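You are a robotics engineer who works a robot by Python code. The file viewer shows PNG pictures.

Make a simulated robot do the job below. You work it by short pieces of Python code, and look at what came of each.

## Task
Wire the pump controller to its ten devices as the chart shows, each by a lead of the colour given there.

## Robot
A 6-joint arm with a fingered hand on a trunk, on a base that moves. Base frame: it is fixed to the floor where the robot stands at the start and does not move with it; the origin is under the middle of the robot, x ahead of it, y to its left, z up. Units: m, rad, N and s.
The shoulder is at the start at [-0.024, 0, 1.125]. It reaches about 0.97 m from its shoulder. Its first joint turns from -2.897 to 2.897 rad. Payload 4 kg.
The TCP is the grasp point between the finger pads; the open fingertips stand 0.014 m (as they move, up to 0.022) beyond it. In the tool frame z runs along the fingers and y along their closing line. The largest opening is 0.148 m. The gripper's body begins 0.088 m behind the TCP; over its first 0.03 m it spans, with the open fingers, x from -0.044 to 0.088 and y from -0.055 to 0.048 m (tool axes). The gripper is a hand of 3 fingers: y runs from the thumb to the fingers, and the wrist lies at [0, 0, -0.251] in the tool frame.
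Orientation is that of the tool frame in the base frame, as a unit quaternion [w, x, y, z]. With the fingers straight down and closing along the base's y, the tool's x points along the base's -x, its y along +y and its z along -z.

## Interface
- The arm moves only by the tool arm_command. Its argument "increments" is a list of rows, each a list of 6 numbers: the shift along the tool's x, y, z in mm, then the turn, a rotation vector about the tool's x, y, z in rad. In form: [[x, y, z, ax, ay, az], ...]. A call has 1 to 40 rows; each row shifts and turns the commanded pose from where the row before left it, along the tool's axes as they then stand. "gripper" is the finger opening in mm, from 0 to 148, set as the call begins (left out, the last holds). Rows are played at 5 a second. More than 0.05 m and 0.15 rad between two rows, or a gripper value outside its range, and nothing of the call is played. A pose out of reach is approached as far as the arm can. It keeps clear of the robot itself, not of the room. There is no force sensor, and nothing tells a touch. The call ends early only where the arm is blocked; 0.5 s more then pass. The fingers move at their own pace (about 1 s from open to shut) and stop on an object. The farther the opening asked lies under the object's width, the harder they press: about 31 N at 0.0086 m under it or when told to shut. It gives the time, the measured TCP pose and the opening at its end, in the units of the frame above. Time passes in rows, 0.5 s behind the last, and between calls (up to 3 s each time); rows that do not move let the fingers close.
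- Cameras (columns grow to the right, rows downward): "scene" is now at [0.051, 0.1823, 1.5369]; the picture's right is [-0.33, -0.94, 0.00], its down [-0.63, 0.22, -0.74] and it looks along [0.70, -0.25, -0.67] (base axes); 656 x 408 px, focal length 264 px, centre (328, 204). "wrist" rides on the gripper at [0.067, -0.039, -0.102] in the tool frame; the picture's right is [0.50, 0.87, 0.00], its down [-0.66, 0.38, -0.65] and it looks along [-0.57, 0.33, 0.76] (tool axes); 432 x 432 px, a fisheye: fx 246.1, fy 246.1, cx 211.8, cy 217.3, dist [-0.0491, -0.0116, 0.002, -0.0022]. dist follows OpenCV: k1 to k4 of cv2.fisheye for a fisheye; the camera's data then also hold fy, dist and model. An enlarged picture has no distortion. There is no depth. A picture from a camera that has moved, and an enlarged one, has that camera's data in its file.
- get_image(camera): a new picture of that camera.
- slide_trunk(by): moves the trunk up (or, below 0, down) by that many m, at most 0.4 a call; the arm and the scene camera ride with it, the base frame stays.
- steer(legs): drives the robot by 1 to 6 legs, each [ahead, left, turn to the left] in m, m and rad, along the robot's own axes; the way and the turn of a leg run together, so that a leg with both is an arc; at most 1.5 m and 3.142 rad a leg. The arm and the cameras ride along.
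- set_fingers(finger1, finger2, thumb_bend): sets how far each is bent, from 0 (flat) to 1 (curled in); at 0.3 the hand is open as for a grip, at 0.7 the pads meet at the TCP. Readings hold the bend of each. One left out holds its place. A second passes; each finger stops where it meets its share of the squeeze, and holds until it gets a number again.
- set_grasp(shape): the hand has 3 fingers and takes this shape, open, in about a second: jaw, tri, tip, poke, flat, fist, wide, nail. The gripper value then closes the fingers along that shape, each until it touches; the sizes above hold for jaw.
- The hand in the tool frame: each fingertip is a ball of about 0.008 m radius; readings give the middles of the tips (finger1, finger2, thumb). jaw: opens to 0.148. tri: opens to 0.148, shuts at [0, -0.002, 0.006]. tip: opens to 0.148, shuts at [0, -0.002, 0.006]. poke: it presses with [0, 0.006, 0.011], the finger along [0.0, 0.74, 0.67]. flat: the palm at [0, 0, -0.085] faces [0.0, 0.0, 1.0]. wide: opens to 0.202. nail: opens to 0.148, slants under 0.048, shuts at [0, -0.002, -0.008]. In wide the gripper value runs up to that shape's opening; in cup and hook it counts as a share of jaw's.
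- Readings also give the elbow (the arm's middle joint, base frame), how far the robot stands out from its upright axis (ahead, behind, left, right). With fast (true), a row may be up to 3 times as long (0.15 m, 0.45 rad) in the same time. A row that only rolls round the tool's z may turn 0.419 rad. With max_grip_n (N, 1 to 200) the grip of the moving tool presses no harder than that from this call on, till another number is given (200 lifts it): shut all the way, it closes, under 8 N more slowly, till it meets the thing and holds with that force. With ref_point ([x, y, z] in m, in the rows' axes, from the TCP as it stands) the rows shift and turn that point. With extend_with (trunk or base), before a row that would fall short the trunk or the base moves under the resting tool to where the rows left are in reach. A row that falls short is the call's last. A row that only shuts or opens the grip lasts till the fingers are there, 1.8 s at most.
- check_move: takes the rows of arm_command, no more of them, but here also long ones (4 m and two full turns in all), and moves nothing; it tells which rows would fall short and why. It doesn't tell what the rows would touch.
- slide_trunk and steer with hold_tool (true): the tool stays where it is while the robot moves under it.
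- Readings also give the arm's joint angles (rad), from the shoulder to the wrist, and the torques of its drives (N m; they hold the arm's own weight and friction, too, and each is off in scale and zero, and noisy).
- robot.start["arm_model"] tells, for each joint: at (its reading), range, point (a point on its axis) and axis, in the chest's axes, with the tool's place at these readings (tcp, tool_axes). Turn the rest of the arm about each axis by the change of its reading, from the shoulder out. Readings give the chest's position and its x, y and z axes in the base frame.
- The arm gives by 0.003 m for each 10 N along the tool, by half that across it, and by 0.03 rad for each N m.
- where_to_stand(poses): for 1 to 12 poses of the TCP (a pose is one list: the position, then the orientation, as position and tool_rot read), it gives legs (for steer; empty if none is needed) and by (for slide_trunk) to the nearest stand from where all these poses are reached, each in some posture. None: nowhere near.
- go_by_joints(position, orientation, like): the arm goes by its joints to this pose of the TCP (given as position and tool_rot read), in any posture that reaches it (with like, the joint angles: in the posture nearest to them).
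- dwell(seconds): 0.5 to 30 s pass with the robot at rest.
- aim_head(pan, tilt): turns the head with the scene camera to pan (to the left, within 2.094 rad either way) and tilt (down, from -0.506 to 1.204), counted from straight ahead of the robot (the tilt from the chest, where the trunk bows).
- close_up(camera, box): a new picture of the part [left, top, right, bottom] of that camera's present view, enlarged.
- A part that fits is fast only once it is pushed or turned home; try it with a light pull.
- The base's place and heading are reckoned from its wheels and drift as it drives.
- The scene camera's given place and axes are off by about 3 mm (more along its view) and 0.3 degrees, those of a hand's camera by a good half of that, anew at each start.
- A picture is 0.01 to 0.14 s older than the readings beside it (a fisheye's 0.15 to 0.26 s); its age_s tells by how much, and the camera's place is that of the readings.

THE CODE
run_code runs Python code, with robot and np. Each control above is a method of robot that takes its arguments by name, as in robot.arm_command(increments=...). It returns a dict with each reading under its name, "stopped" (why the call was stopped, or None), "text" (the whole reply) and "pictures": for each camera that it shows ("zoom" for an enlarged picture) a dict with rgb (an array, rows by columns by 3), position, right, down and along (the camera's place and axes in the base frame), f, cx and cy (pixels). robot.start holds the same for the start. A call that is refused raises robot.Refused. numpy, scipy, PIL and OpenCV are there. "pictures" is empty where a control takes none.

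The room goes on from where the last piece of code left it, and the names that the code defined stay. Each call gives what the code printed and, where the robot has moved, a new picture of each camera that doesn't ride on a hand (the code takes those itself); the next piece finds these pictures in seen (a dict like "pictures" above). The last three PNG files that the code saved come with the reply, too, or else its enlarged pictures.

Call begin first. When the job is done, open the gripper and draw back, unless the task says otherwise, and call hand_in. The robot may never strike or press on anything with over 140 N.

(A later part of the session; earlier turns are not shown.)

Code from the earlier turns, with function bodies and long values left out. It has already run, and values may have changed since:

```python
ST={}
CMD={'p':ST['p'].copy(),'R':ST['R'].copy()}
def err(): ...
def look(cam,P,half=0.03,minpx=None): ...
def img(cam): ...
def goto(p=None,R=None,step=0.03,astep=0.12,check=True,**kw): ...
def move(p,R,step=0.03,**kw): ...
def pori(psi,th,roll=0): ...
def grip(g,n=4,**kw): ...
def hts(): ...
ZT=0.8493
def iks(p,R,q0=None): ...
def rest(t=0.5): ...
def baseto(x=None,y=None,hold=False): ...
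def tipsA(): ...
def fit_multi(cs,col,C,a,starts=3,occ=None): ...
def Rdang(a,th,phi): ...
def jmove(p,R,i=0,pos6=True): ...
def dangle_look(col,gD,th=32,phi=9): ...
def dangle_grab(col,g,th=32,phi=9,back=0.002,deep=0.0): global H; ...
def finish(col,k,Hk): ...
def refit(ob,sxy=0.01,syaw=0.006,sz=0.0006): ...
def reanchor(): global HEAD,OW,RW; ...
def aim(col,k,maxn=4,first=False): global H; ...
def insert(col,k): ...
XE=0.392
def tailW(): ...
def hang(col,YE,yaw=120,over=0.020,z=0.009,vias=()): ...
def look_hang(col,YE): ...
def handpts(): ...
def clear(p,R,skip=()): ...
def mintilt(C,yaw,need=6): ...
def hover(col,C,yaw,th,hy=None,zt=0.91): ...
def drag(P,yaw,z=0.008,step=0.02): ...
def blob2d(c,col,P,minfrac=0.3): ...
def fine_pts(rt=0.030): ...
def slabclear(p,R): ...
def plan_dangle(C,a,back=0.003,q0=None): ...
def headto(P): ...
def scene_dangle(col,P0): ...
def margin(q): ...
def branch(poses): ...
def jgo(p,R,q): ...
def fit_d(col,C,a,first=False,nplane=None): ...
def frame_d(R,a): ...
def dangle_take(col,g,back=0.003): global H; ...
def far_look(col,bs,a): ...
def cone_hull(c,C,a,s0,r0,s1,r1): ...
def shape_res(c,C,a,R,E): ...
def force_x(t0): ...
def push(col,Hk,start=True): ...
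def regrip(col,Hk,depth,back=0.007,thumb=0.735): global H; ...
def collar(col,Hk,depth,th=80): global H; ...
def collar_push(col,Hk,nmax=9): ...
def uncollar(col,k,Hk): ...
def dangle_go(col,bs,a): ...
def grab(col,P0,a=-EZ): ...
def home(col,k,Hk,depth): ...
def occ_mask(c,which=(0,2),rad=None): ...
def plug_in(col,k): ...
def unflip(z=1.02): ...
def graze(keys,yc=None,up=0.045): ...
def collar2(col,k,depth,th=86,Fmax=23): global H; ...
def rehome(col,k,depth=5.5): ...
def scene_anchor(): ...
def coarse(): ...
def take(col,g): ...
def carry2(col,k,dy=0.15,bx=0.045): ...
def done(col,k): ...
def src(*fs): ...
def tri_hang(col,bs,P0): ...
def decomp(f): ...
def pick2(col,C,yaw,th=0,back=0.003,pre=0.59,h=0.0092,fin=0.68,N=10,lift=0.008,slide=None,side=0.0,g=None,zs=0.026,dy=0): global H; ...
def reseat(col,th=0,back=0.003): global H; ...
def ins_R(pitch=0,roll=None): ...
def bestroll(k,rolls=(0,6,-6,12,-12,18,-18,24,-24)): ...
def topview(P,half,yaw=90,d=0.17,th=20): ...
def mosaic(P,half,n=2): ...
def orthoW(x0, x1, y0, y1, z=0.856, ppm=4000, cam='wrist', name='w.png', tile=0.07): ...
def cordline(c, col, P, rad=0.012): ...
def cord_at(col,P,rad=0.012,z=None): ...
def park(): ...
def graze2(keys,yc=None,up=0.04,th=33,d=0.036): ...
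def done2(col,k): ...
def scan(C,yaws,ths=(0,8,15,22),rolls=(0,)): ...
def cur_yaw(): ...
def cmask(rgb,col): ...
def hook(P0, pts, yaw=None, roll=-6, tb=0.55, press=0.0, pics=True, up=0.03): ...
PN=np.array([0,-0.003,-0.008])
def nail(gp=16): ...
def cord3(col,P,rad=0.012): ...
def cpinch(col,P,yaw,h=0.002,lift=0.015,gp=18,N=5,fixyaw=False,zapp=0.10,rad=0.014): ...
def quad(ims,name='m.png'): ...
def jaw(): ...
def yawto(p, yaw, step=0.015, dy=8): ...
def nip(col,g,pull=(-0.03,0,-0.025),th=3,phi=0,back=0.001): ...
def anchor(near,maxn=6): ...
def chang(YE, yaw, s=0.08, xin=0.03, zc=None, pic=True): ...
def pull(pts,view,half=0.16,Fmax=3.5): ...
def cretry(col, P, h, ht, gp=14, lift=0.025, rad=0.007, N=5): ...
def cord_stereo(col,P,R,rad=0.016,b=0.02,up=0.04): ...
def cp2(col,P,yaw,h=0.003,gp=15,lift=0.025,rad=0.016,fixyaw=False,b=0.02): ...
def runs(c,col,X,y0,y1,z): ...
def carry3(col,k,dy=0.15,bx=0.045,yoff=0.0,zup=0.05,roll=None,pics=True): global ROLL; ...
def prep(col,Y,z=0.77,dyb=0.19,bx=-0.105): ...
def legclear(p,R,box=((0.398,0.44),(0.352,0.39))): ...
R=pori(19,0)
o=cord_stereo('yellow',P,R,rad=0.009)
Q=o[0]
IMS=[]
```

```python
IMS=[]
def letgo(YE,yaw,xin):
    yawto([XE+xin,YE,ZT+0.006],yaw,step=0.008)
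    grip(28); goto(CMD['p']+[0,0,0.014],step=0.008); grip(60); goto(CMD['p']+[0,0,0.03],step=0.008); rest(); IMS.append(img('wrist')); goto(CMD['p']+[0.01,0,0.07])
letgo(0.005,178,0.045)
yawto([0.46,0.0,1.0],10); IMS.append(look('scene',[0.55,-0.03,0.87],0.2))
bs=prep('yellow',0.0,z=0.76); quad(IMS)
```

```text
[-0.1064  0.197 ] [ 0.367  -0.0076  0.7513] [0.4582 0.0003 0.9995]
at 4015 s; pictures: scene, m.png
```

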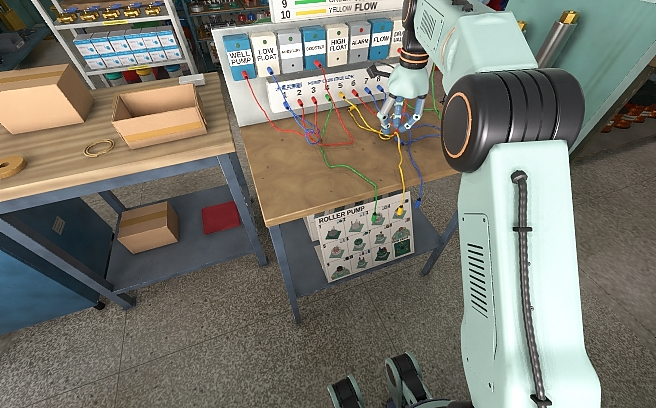

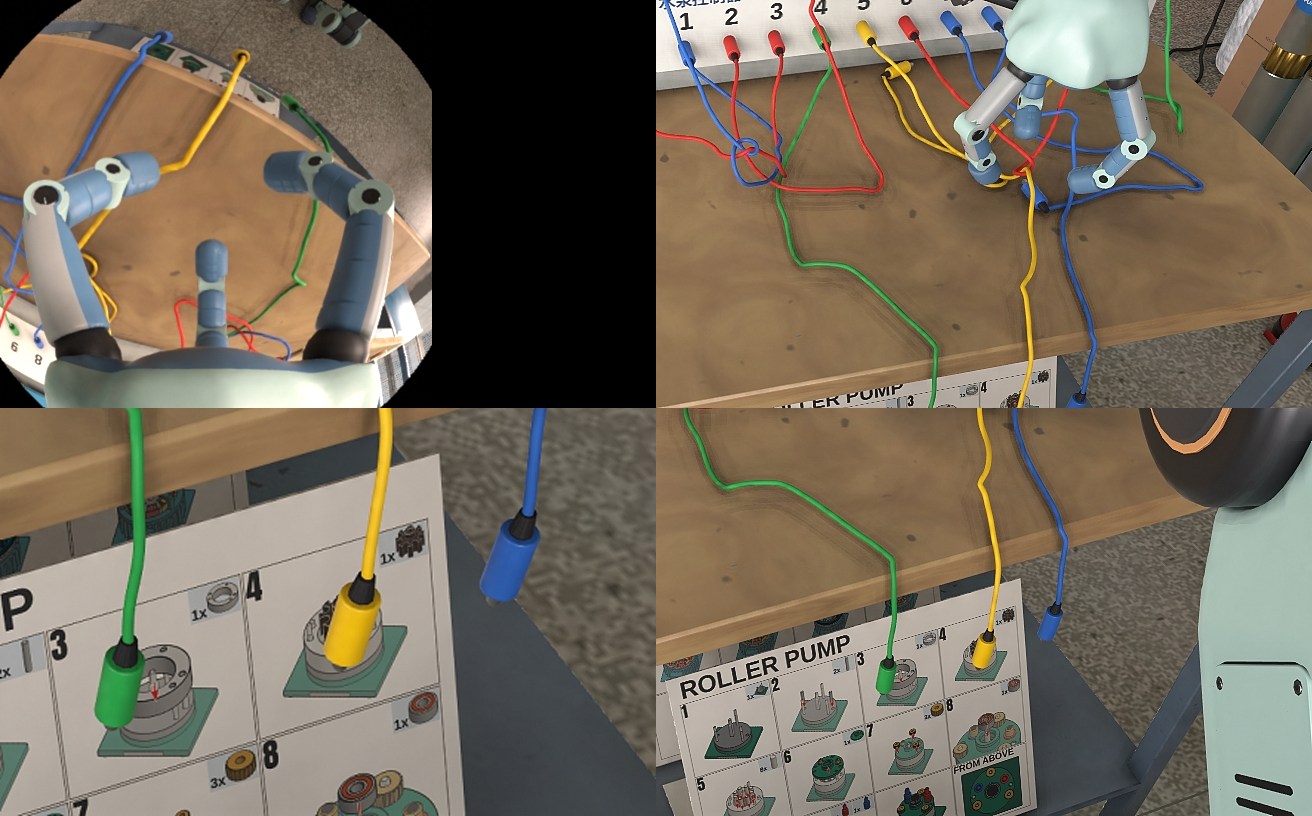

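```python
IMS=[]
baseto(0.02,0.02); move([0.54,-0.13,1.02],pori(10,10)); nail(120); rest(); headto([0.6,-0.1])
o=orthoW(0.42,0.77,-0.33,0.02,ppm=3000)
```

```text
at 4027 s; pictures: scene, w.png
```

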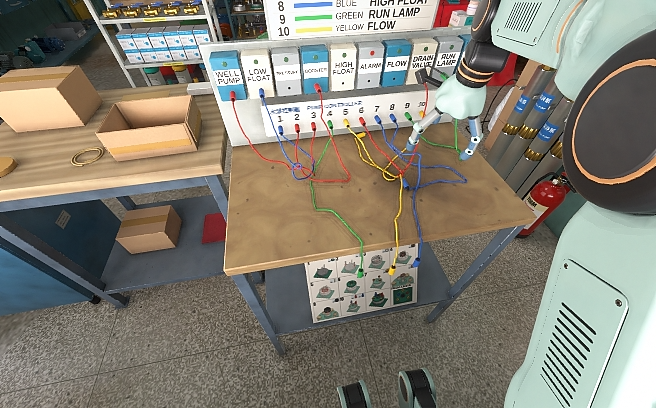

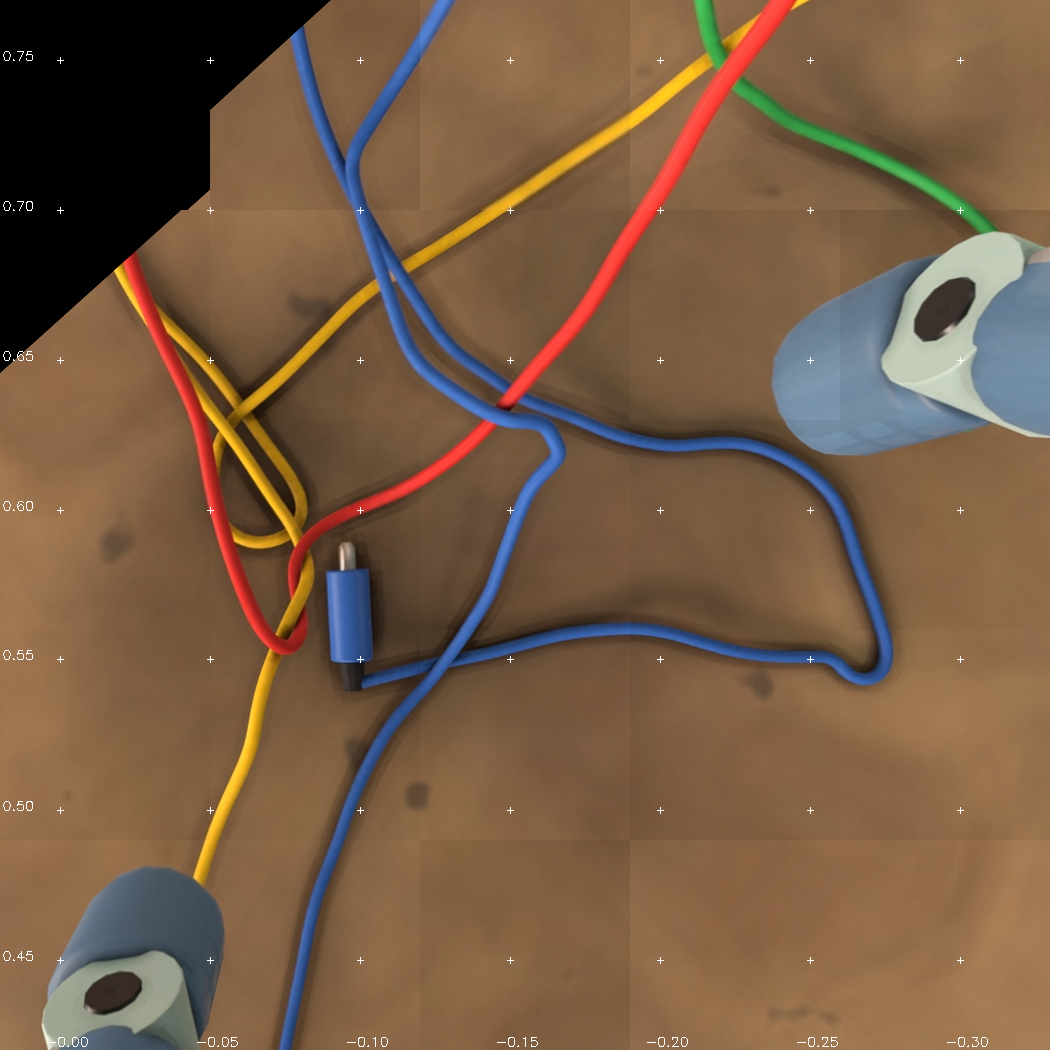

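```python
IMS=[]
ok=cp2('blue',[0.559,-0.18],95,h=0.002,rad=0.012); print(ok); quad(IMS[-4:])
```

```text
stereo [ 0.5577 -0.1799  0.8513] h 2.0 yaw 98 dia 4.88 4.46
 cord [ 0.5583 -0.1799  0.8513] yaw 97 dia 4.11
 down [-0.4  0.3 -0.3] [8.2 7.7 7.8]
 shut [9.3 8.6 8. ]
True
at 4047 s; pictures: scene, m.png
```

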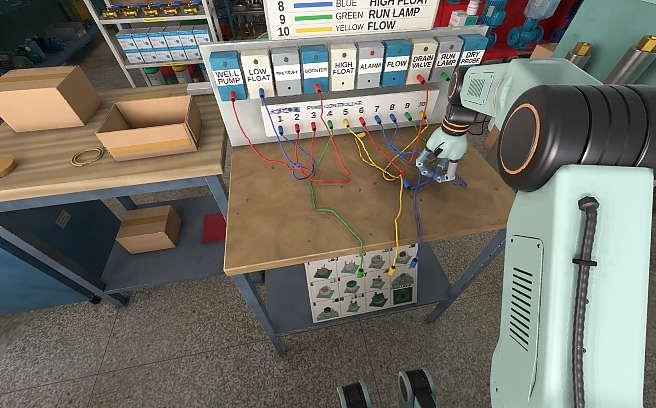

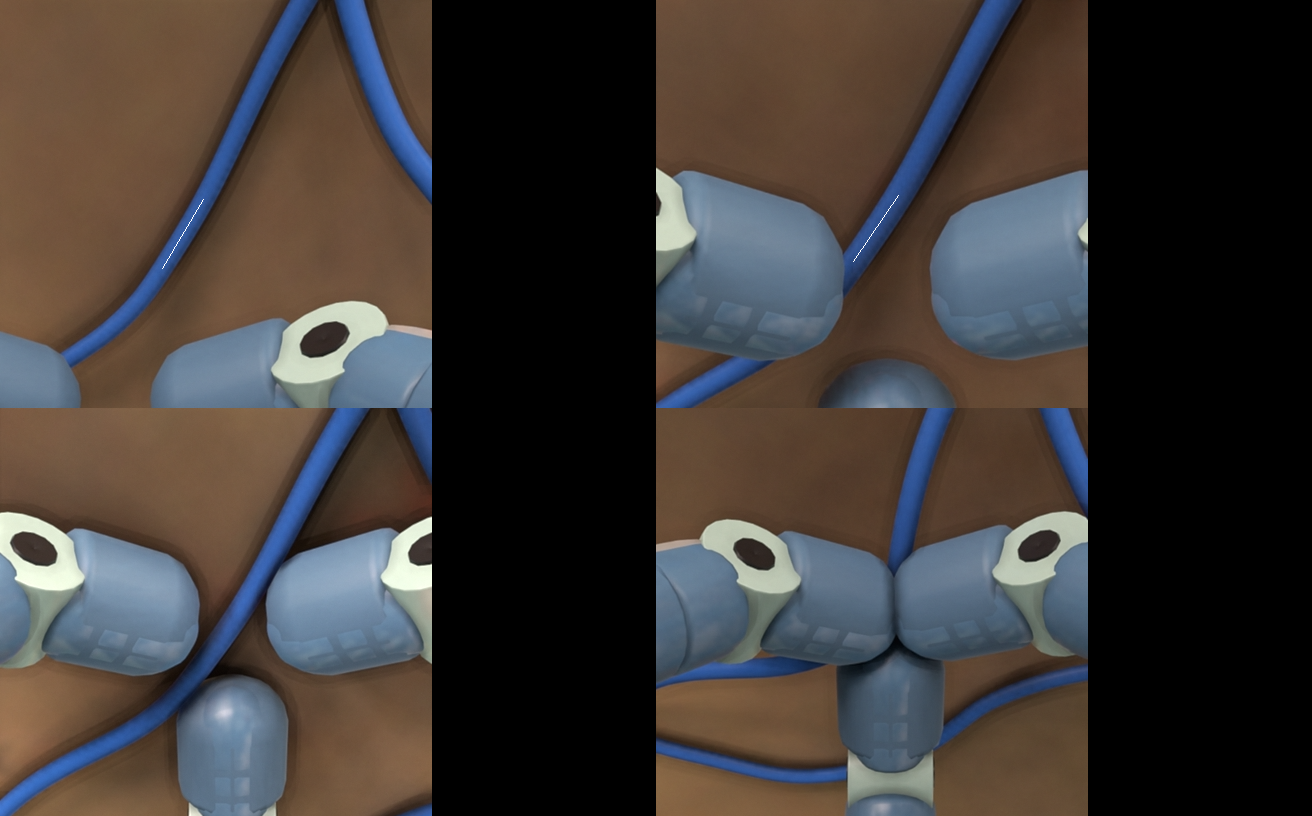

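```python
IMS=[]
headto([0.55,-0.15])
pull([(0.545,-0.23,0.88,100),(0.53,-0.275,0.89,110),(0.50,-0.28,0.94,140),(0.47,-0.26,0.985,175)],[0.56,-0.17,0.89],half=0.17); quad(IMS)
```

```text
(0.545, -0.23, 0.88, 100) [-0.2 -0.1 -0.1]
(0.53, -0.275, 0.89, 110) [-0.  -0.2  0.8]
(0.5, -0.28, 0.94, 140) [ 0.2 -0.  -0.7]
(0.47, -0.26, 0.985, 175) [ 0.3 -0.2 -1.3]
at 4057 s; pictures: scene, m.png
```

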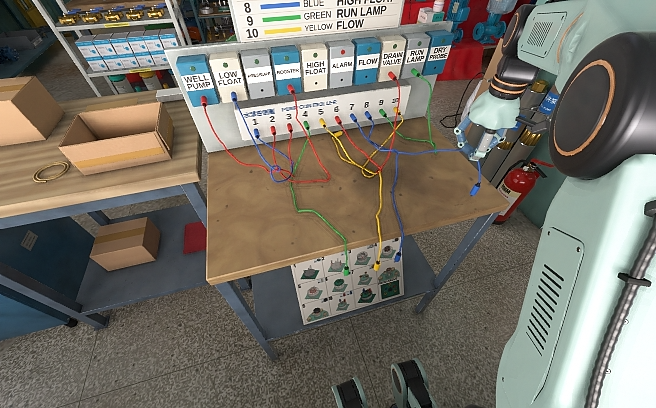

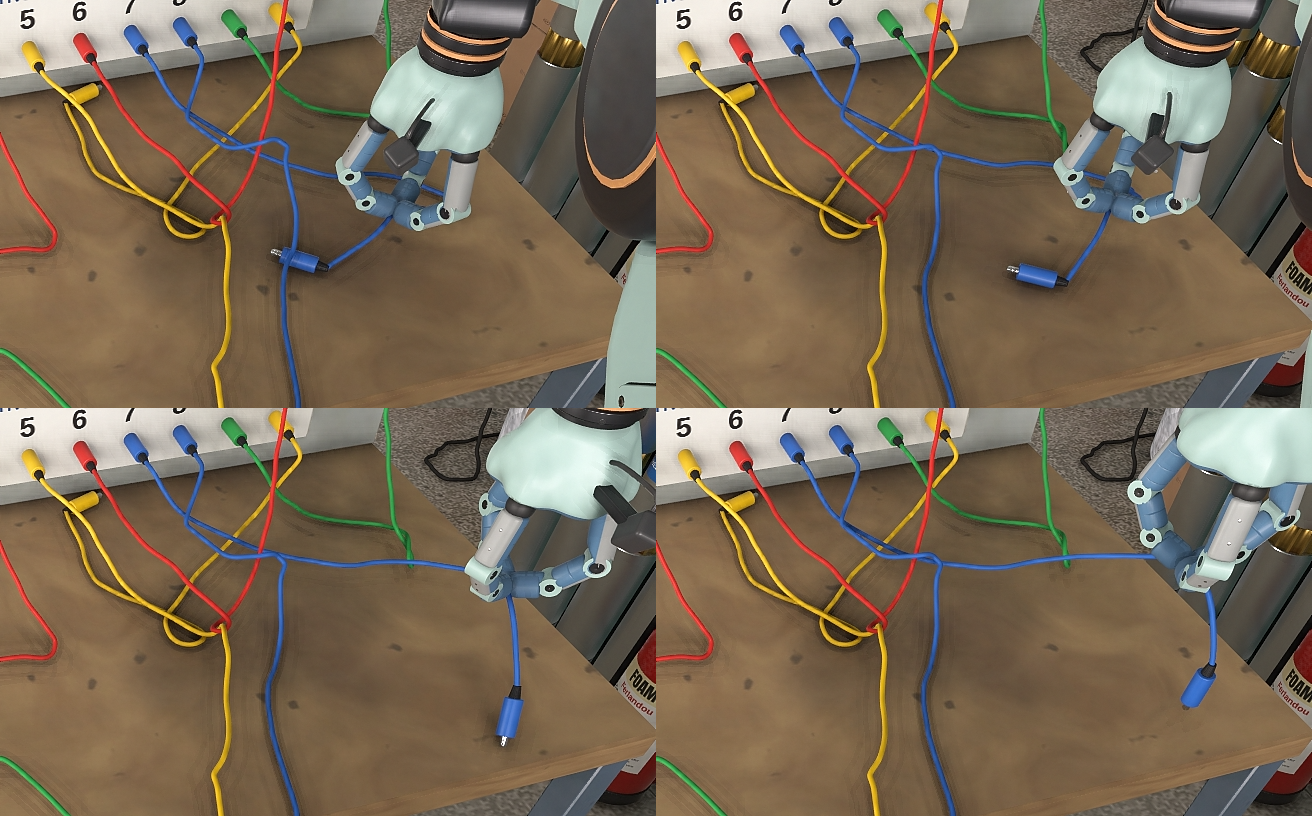

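```python
IMS=[]
baseto(-0.03,-0.03,hold=True); headto([0.5,-0.15])
ok=pull([(0.42,-0.24,0.975,178),(0.395,-0.24,0.96,178),(0.395,-0.24,0.89,178)],[0.53,-0.17,0.9],half=0.2,Fmax=3.2)
if ok: letgo(-0.24,178,0.025)
quad(IMS)
```

```text
(0.42, -0.24, 0.975, 178) [ 0.4 -0.1 -1.9]
(0.395, -0.24, 0.96, 178) [ 0.1  0.1 -0.6]
(0.395, -0.24, 0.89, 178) [-0.1  0.1 -1. ]
at 4074 s; pictures: scene, m.png
```

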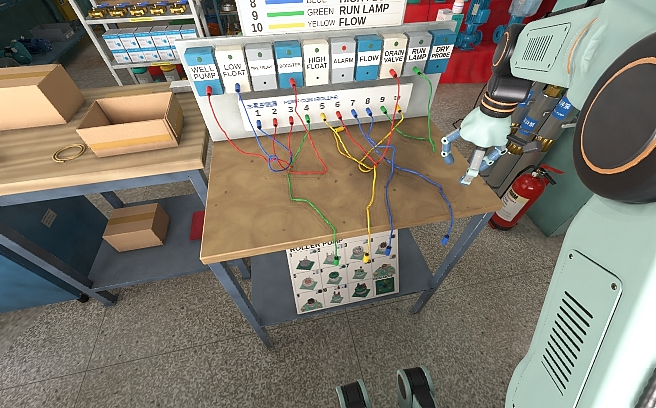

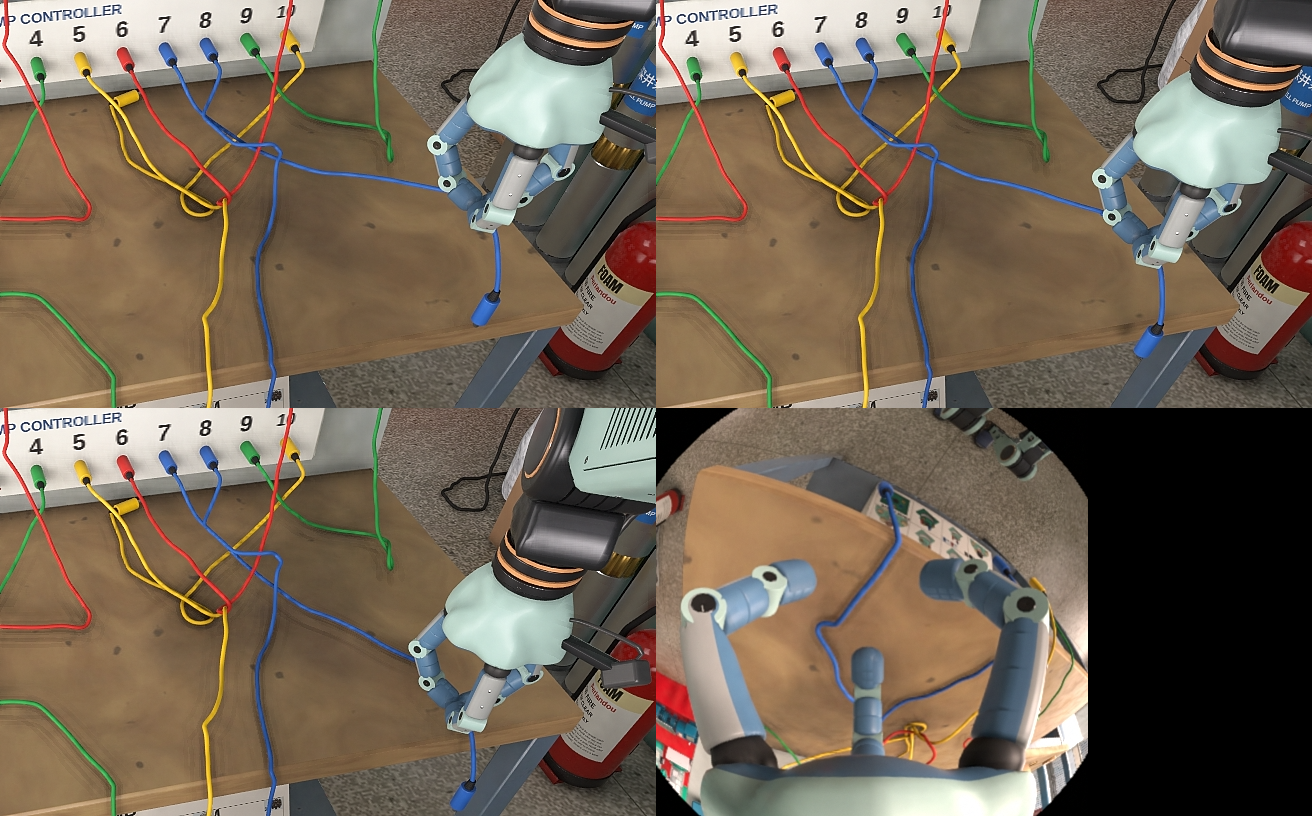

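```python
IMS=[]
yawto([0.47,-0.2,1.0],10); baseto(0.04,0.04); grip(120)
move([0.62,-0.10,1.0],pori(10,10)); rest()
IMS.append(look('wrist',[0.68,-0.10,0.88],0.045)); IMS.append(look('wrist',[0.63,-0.14,0.88],0.045))
goto([0.60,-0.17,1.0]); rest(); IMS.append(look('wrist',[0.68,-0.10,0.88],0.06))
goto([0.60,0.0,1.0]); rest(); IMS.append(look('wrist',[0.68,-0.10,0.88],0.06))
quad(IMS)
o=orthoW(0.55,0.80,-0.16,0.05,ppm=4000)
```

```text
at 4088 s; pictures: scene, m.png, w.png
```

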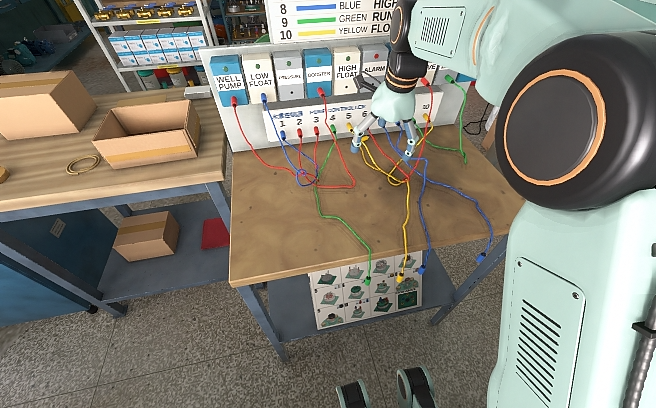

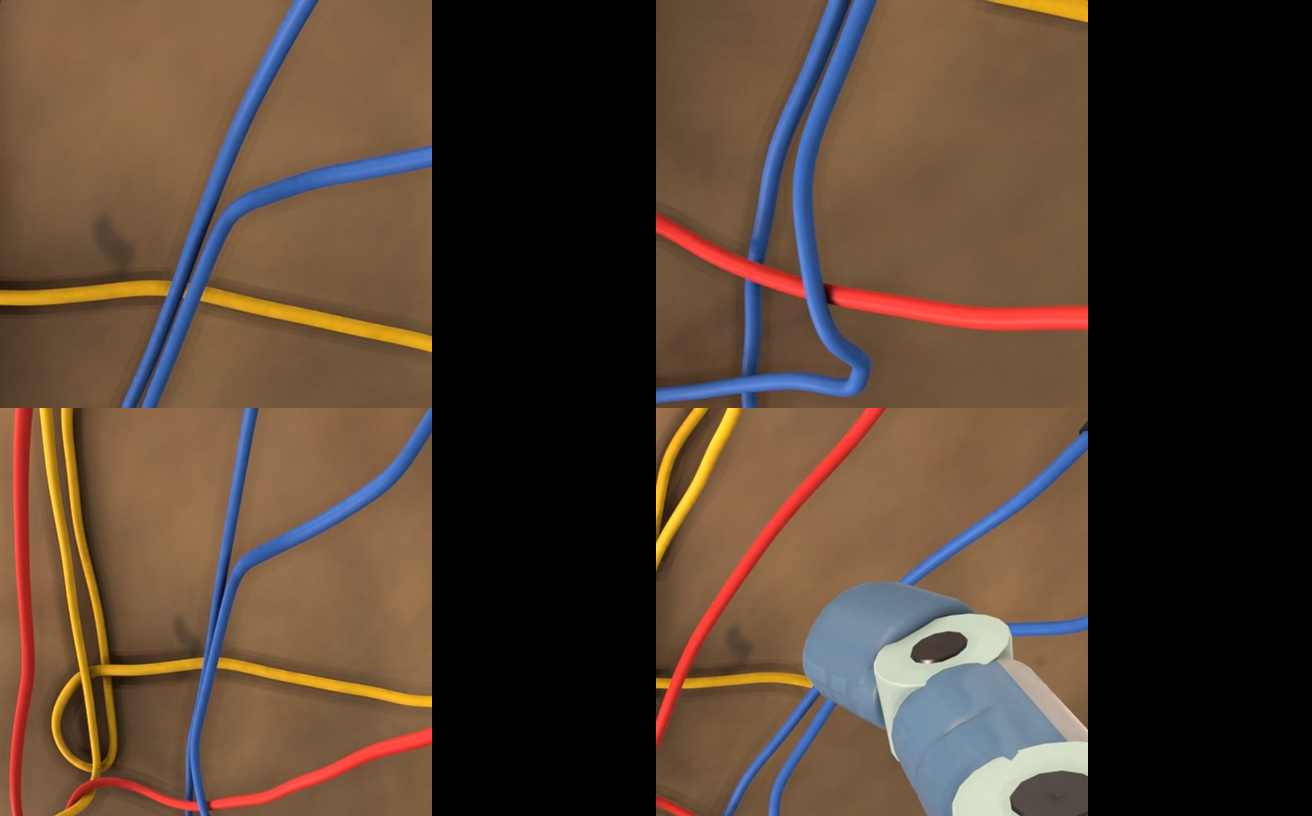

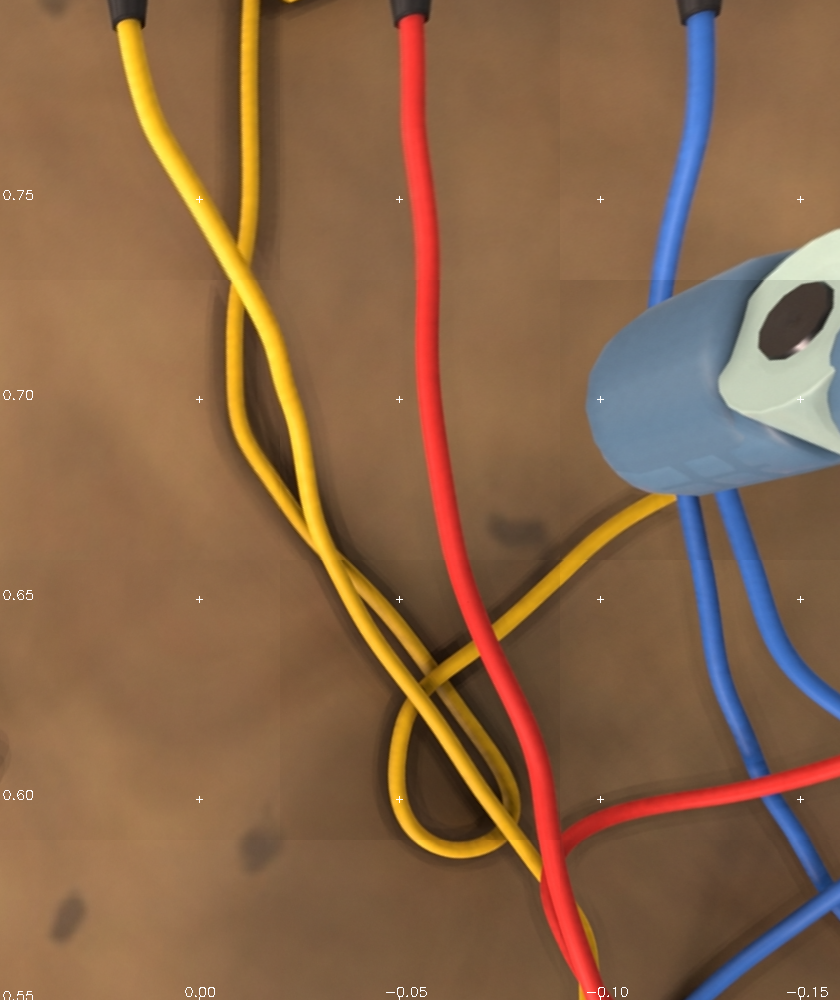

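```python
IMS=[]
goto([0.57,0.0,0.99]); baseto(0.055,0.10,hold=True); nail(13); yawto([0.60,0.0,0.97],205); R=CMD['R']
for X in (0.67,0.68,0.69):
    p=np.array([X,-0.015,ZT+0.008])-R@PN; print(X,clear(p,R),[np.round(s,2) for s in iks(p,R)][:1])
CS=[]
for dy in (0.045,0.0):
    p=np.array([0.665,dy,ZT+0.075])-R@PN; print(clear(p,R)); goto(p,R); rest(); c=look('wrist',[0.675,-0.015,ZT+0.005],0.05); CS.append(c); IMS.append(c); print(c['position'])
for X in (0.65,0.66,0.67,0.68,0.69,0.70):
    print(X,[[(float(a),float(b)) for a,b in runs(c,'yellow',X,-0.07,0.03,ZT+0.002)] for c in CS])
quad(IMS)
```

```text
0.67 (np.float64(11.3), 6) [array([ 0.15,  0.85,  0.  ,  0.71, -0.07,  1.53, -2.15])]
0.68 (np.float64(1.8), 6) [array([ 0.15,  0.91,  0.  ,  0.58, -0.07,  1.59, -2.15])]
0.69 (np.float64(-7.5), 6) [array([ 0.14,  1.01,  0.  ,  0.38, -0.07,  1.69, -2.15])]
(np.float64(30.3), 'BOOSTER')
[ 0.6348 -0.0121  1.0294]
(np.float64(38.8), 5)
[ 0.6332 -0.0574  1.0306]
0.65 [[(-0.0458, 6.2), (-0.0377, 5.2)], [(-0.0484, 1.8), (-0.0355, 5.2)]]
0.66 [[(-0.0341, 9.6)], [(-0.0347, 2.4), (-0.0293, 5.6)]]
0.67 [[(-0.0264, 5.8)], [(-0.0246, 10.2)]]
0.68 [[(-0.021, 9.0)], [(-0.0182, 8.6)]]
0.69 [[(-0.0198, 5.4), (-0.0126, 5.0)], [(-0.014, 2.6)]]
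0.7 [[(-0.0168, 5.4), (-0.0092, 4.2)], []]
at 4103 s; pictures: scene, m.png
```

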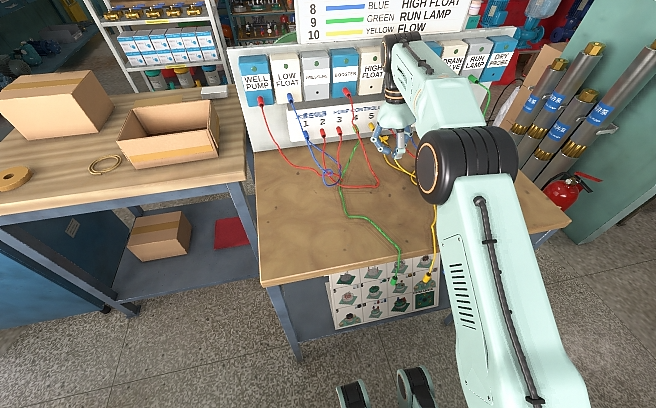

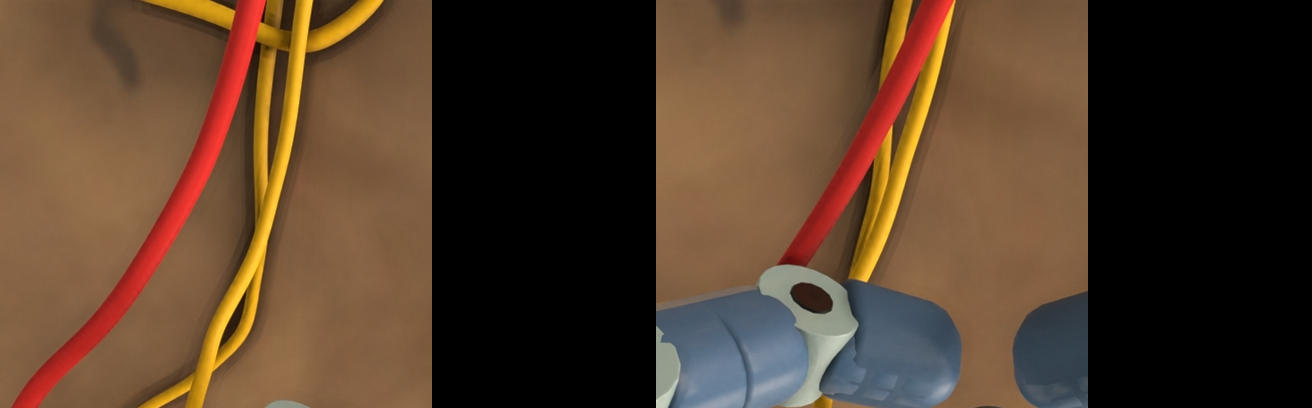

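```python
P=np.array([0.677,-0.0205,ZT+0.008])
for yaw in (195,205,215):
    for th in (0,-5,-9):
        R=pori(yaw,th); p=P-R@PN; T=np.array(ST['r']['fingertips'])@R.T+p
        print(yaw,th,clear(p,R),np.round((T[:,2]-ZT)*1e3,1),[np.round(s,2) for s in iks(p,R)][:1])
```

```text
195 0 (np.float64(15.2), 6) [8.5 8.2 7.8] [array([ 0.19,  0.73,  0.  ,  0.94,  0.04,  1.27, -2.03])]
195 -5 (np.float64(22.3), 6) [7.5 9.3 7.8] [array([ 0.21,  0.66,  0.  ,  1.07,  0.09,  1.13, -2.07])]
195 -9 (np.float64(27.9), 6) [ 6.7 10.1  7.8] [array([ 0.22,  0.61,  0.  ,  1.17,  0.14,  1.02, -2.11])]
205 0 (np.float64(15.7), 6) [8.5 8.2 7.8] [array([ 0.19,  0.72,  0.  ,  0.94,  0.04,  1.27, -2.21])]
205 -5 (np.float64(22.2), 6) [7.5 9.3 7.8] [array([ 0.21,  0.66,  0.  ,  1.06,  0.11,  1.14, -2.26])]
205 -9 (np.float64(27.5), 6) [ 6.7 10.1  7.8] [array([ 0.23,  0.62,  0.  ,  1.15,  0.17,  1.05, -2.31])]
215 0 (np.float64(16.1), 6) [8.5 8.2 7.8] [array([ 0.19,  0.72,  0.  ,  0.94,  0.04,  1.27, -2.38])]
215 -5 (np.float64(22.0), 6) [7.5 9.3 7.8] [array([ 0.22,  0.67,  0.  ,  1.05,  0.12,  1.16, -2.44])]
215 -9 (np.float64(26.8), 6) [ 6.7 10.1  7.8] [array([ 0.24,  0.64,  0.  ,  1.13,  0.19,  1.08, -2.5 ])]
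at 4103 s; pictures: none, as the robot has not moved
```

```python
IMS=[]
R=pori(210,0); nail(13); nl=np.array([-0.5,0.866,0]); P=np.array([0.677,-0.0205,ZT])
goto(P+nl*0.058+[0,0,0.06]-R@PN,R,step=0.015); goto(P+nl*0.058+[0,0,0.0145]-R@PN,R,step=0.01); rest(); print(hts()); IMS.append(look('wrist',P+nl*0.02,0.06))
for d in (0.03,0.012,0.0):
    goto(P+nl*d+[0,0,0.0145]-R@PN,R,step=0.006); rest(); print(hts(),np.round(err()[0],1)); IMS.append(look('wrist',P,0.06))
quad(IMS)
```

```text
[13.9 14.3 14.6]
[14.5 14.8 15.3] [-1.8 -2.1  0.2]
[16.8 16.4 16.8] [-0.8 -0.6  1.8]
[15.7 15.9 16.2] [-1.7 -1.4  1.2]
at 4112 s; pictures: scene, m.png
```

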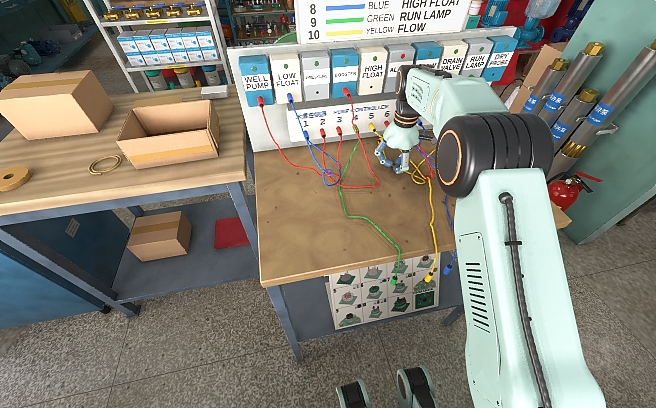

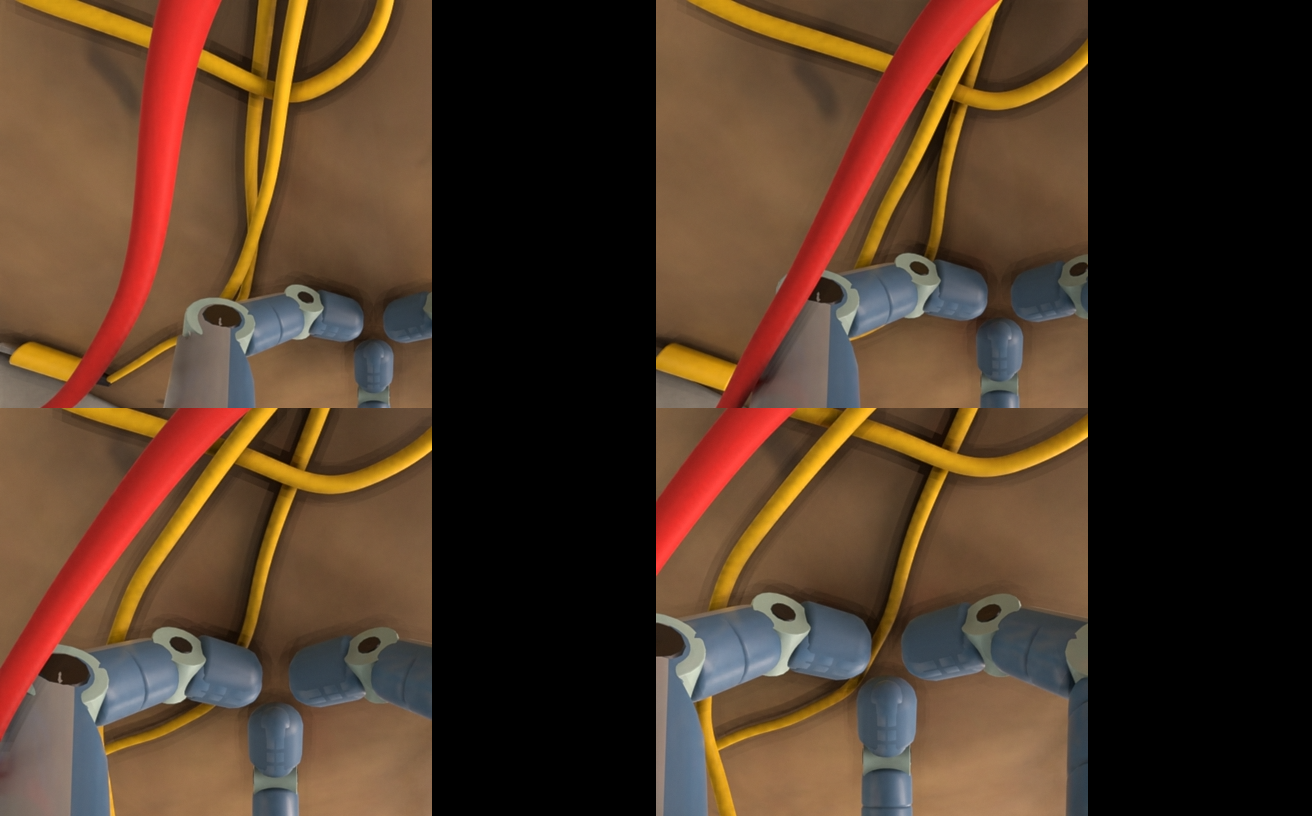

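```python
IMS=[]
def cdown(col,P,h,ht,lift=0.025,rad=0.006,N=5):
    R=CMD['R']; P=np.array([P[0],P[1],ZT+h]); tgt=np.r_[P[:2],ZT+ht]; e=CMD['p']-ST['p']; e0=err()[0][2]; L=cord_at(col,P,rad)
    if L is not None: tgt[:2]=L['P'][:2]
    goto(tgt+[0,0,0.002]-R@PN+0.7*e,R,step=0.004,check=False)
    for i in range(4):
        if (err()[0][2]-e0>1.3 and i>0) or np.mean(hts())<ht*1e3+0.5: break
        goto(CMD['p']-[0,0,0.0014],check=False)
    print(' down',np.round(err()[0],1),hts()); IMS.append(look('wrist',P,0.035)); grip(0,max_grip_n=N); print(' shut',hts())
    goto(CMD['p']+[0,0,lift],step=0.006); rest(); IMS.append(look('wrist',ST['p']+ST['R']@PN,0.035))
cdown('yellow',[0.675,-0.022],0.002,0.0083,lift=0.02); IMS.append(img('wrist')); quad(IMS)
```

```text
cord [ 0.675  -0.022   0.8513] yaw -139 dia 2.73
 down [ 0.2 -0.3  0.6] [7.7 7.3 7.7]
 shut [9.1 9.  8.7]
at 4117 s; pictures: scene, m.png
```

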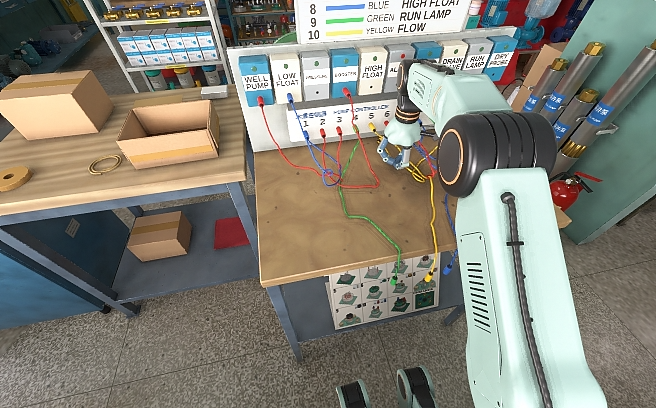

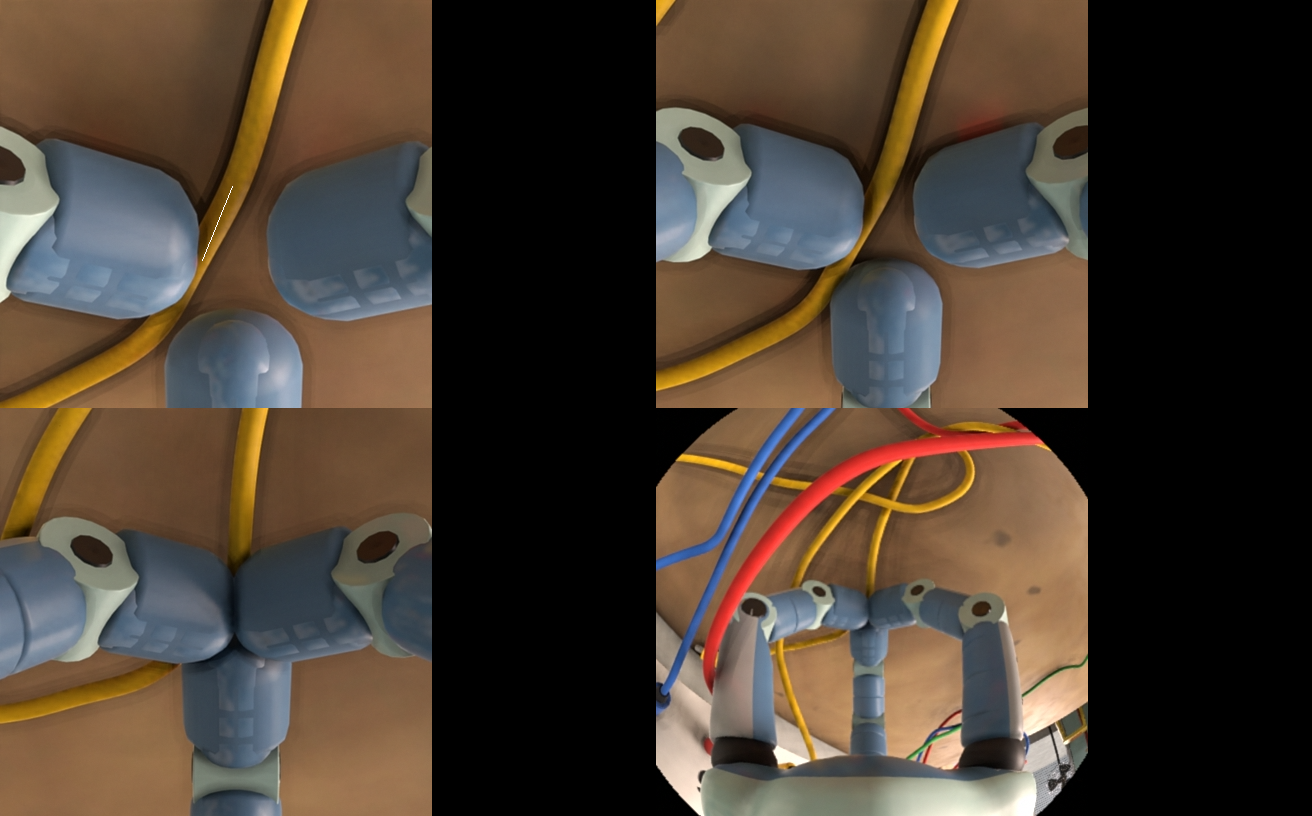

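```python
IMS=[]
headto([0.6,-0.02])
pull([(0.645,0.015,0.885,210),(0.59,0.02,0.92,200),(0.54,0.01,0.98,150),(0.50,0.01,1.005,80)],[0.6,-0.04,0.9],half=0.17); quad(IMS)
```

```text
(0.645, 0.015, 0.885, 210) [ 0.1  0.2 -0.9]
(0.59, 0.02, 0.92, 200) [ 0.2 -0.  -2. ]
(0.54, 0.01, 0.98, 150) [ 0.3  0.2 -1.6]
(0.5, 0.01, 1.005, 80) [-0.3  0.1 -1.2]
at 4128 s; pictures: scene, m.png
```

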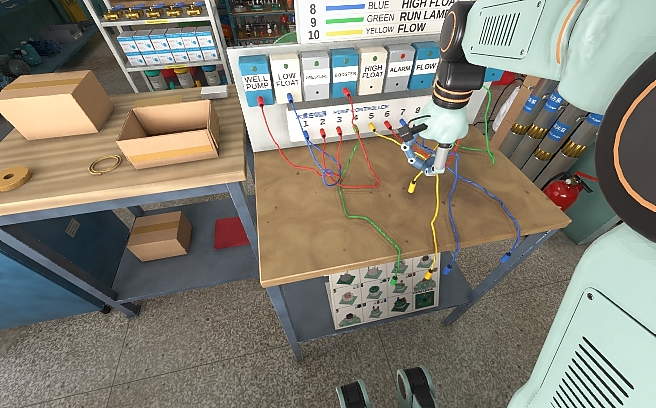

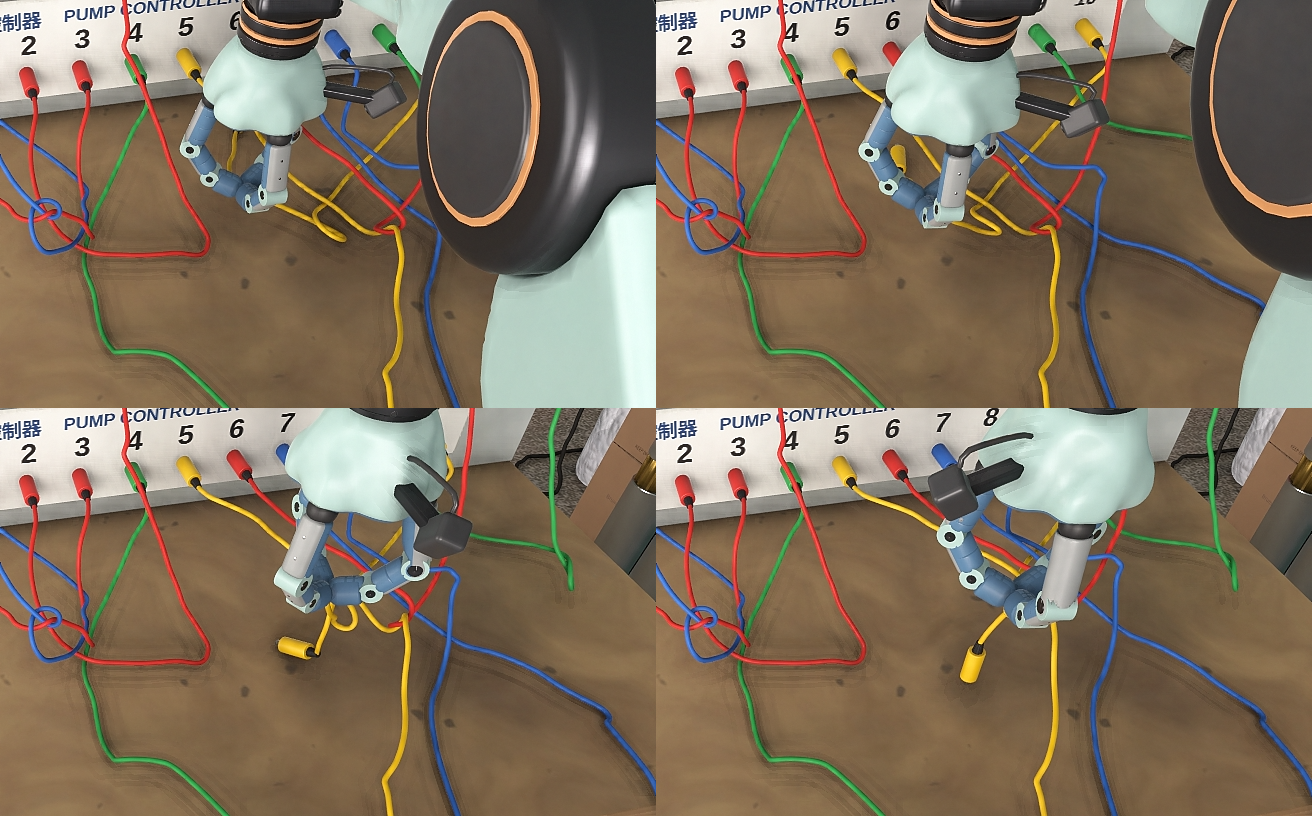

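```python
IMS=[]
pull([(0.49,0.015,1.0,10)],[0.6,-0.04,0.9],half=0.17)
IMS.append(img('wrist'))
baseto(0.0,0.22,hold=True); headto([0.6,-0.05]); IMS.append(look('scene',[0.58,-0.04,0.92],0.14)); IMS.append(look('wrist',[0.58,-0.06,0.89],0.08))
quad(IMS)
```

```text
(0.49, 0.015, 1.0, 10) [ 0.2  0.1 -0.7]
at 4135 s; pictures: scene, m.png
```

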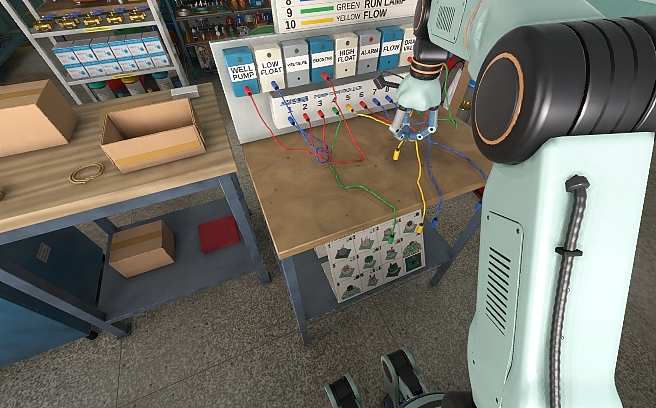

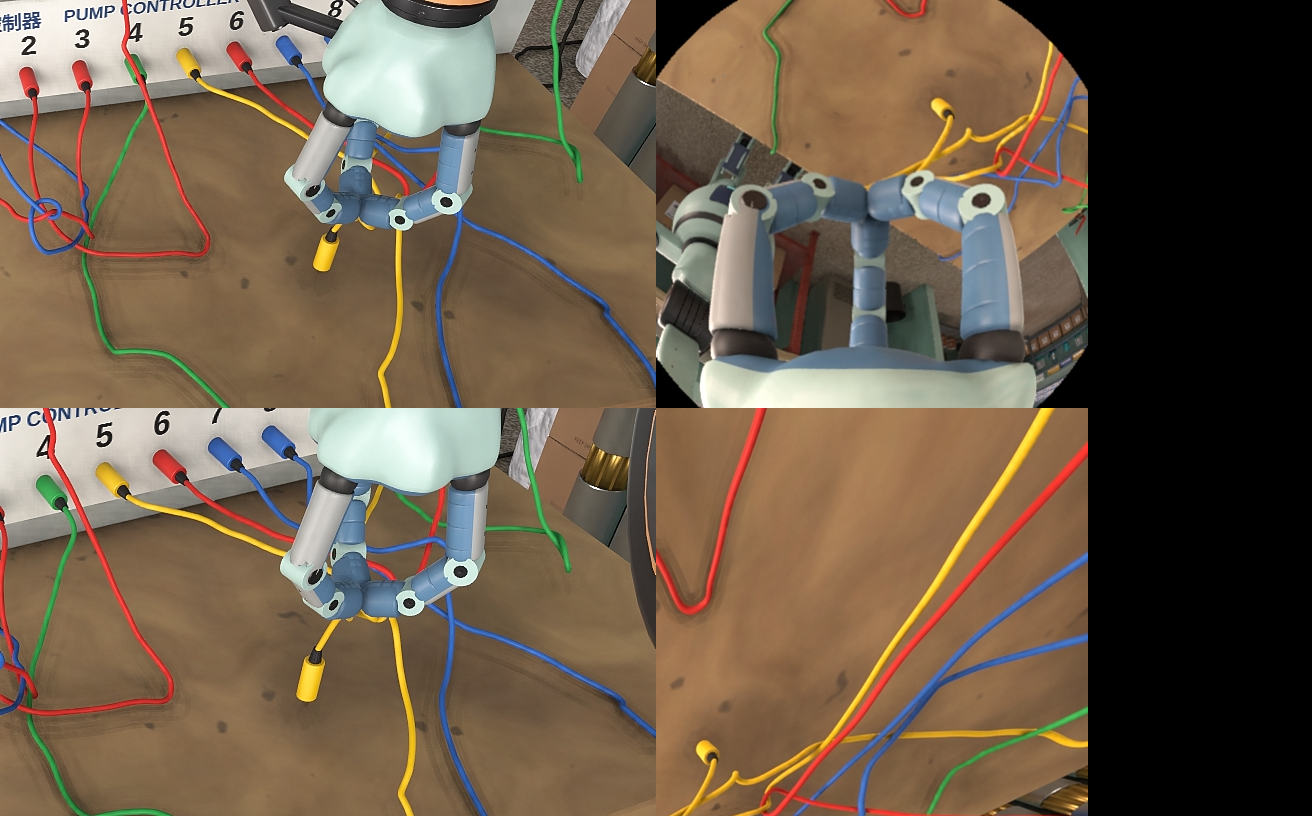

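```python
IMS=[]
pull([(0.49,0.015,1.0,120),(0.49,0.015,1.0,240)],[0.56,-0.02,0.92],half=0.15)
IMS.append(img('wrist')); print(np.round(ST['q'],2))
quad(IMS)
```

```text
(0.49, 0.015, 1.0, 120) [-0.5  0.  -0.1]
Traceback (most recent call last):
  File "code390", line 2, in <module>
    pull([(0.49,0.015,1.0,120),(0.49,0.015,1.0,240)],[0.56,-0.02,0.92],half=0.15)
    ~~~~^^^^^^^^^^^^^^^^^^^^^^^^^^^^^^^^^^^^^^^^^^^^^^^^^^^^^^^^^^^^^^^^^^^^^^^^^
  File "code325", line 4, in pull
    t0=tq().copy(); yawto(P[:3],P[3],step=0.01); rest(); F_=force_x(t0); print(P,np.round(F_,1)); IMS.append(look('scene',view,half))
                    ~~~~~^^^^^^^^^^^^^^^^^^^^^^
  File "code298", line 12, in yawto
    if e>1e-3 or not inlim(q) or clear(pp,RR)[0]<2: raise RuntimeError('yawto not ok %s %s'%(np.round(q,2),clear(pp,RR)))
                                                    ^^^^^^^^^^^^^^^^^^^^^^^^^^^^^^^^^^^^^^^^^^^^^^^^^^^^^^^^^^^^^^^^^^^^^
RuntimeError: yawto not ok [ 0.43  0.33  0.    1.23  0.09  1.39 -3.05] (np.float64(206.6), 6)
at 4139 s; pictures: scene, 7141_zoom.png
```

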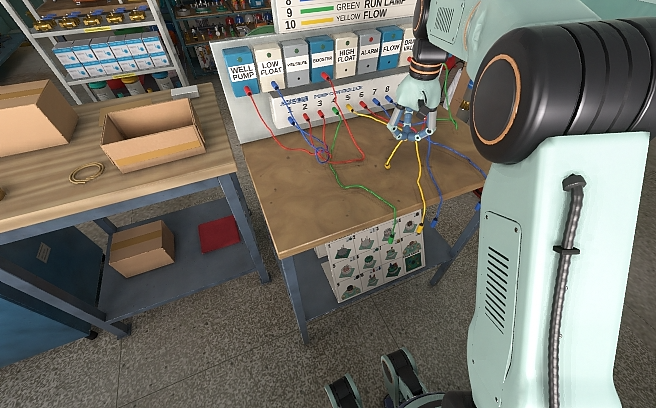

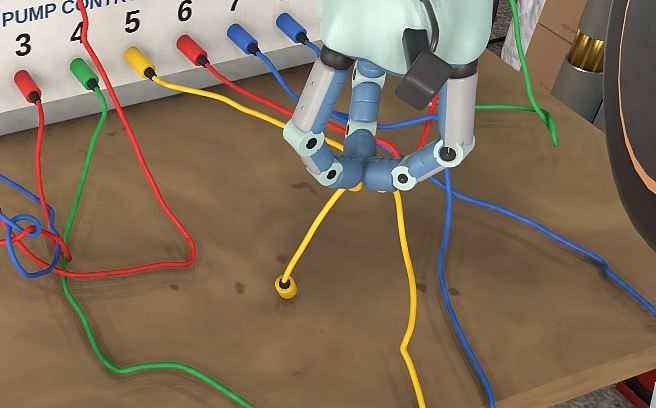

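```python
IMS=[]
pull([(0.49,0.015,1.0,225)],[0.56,-0.02,0.92],half=0.15)
IMS.append(img('wrist')); print(np.round(ST['q'],2))
quad(IMS)
```

```text
(0.49, 0.015, 1.0, 225) [ 0.4 -0.2 -0.1]
[ 0.42  0.34  0.    1.23  0.08  1.39 -2.78]
at 4142 s; pictures: scene, m.png
```

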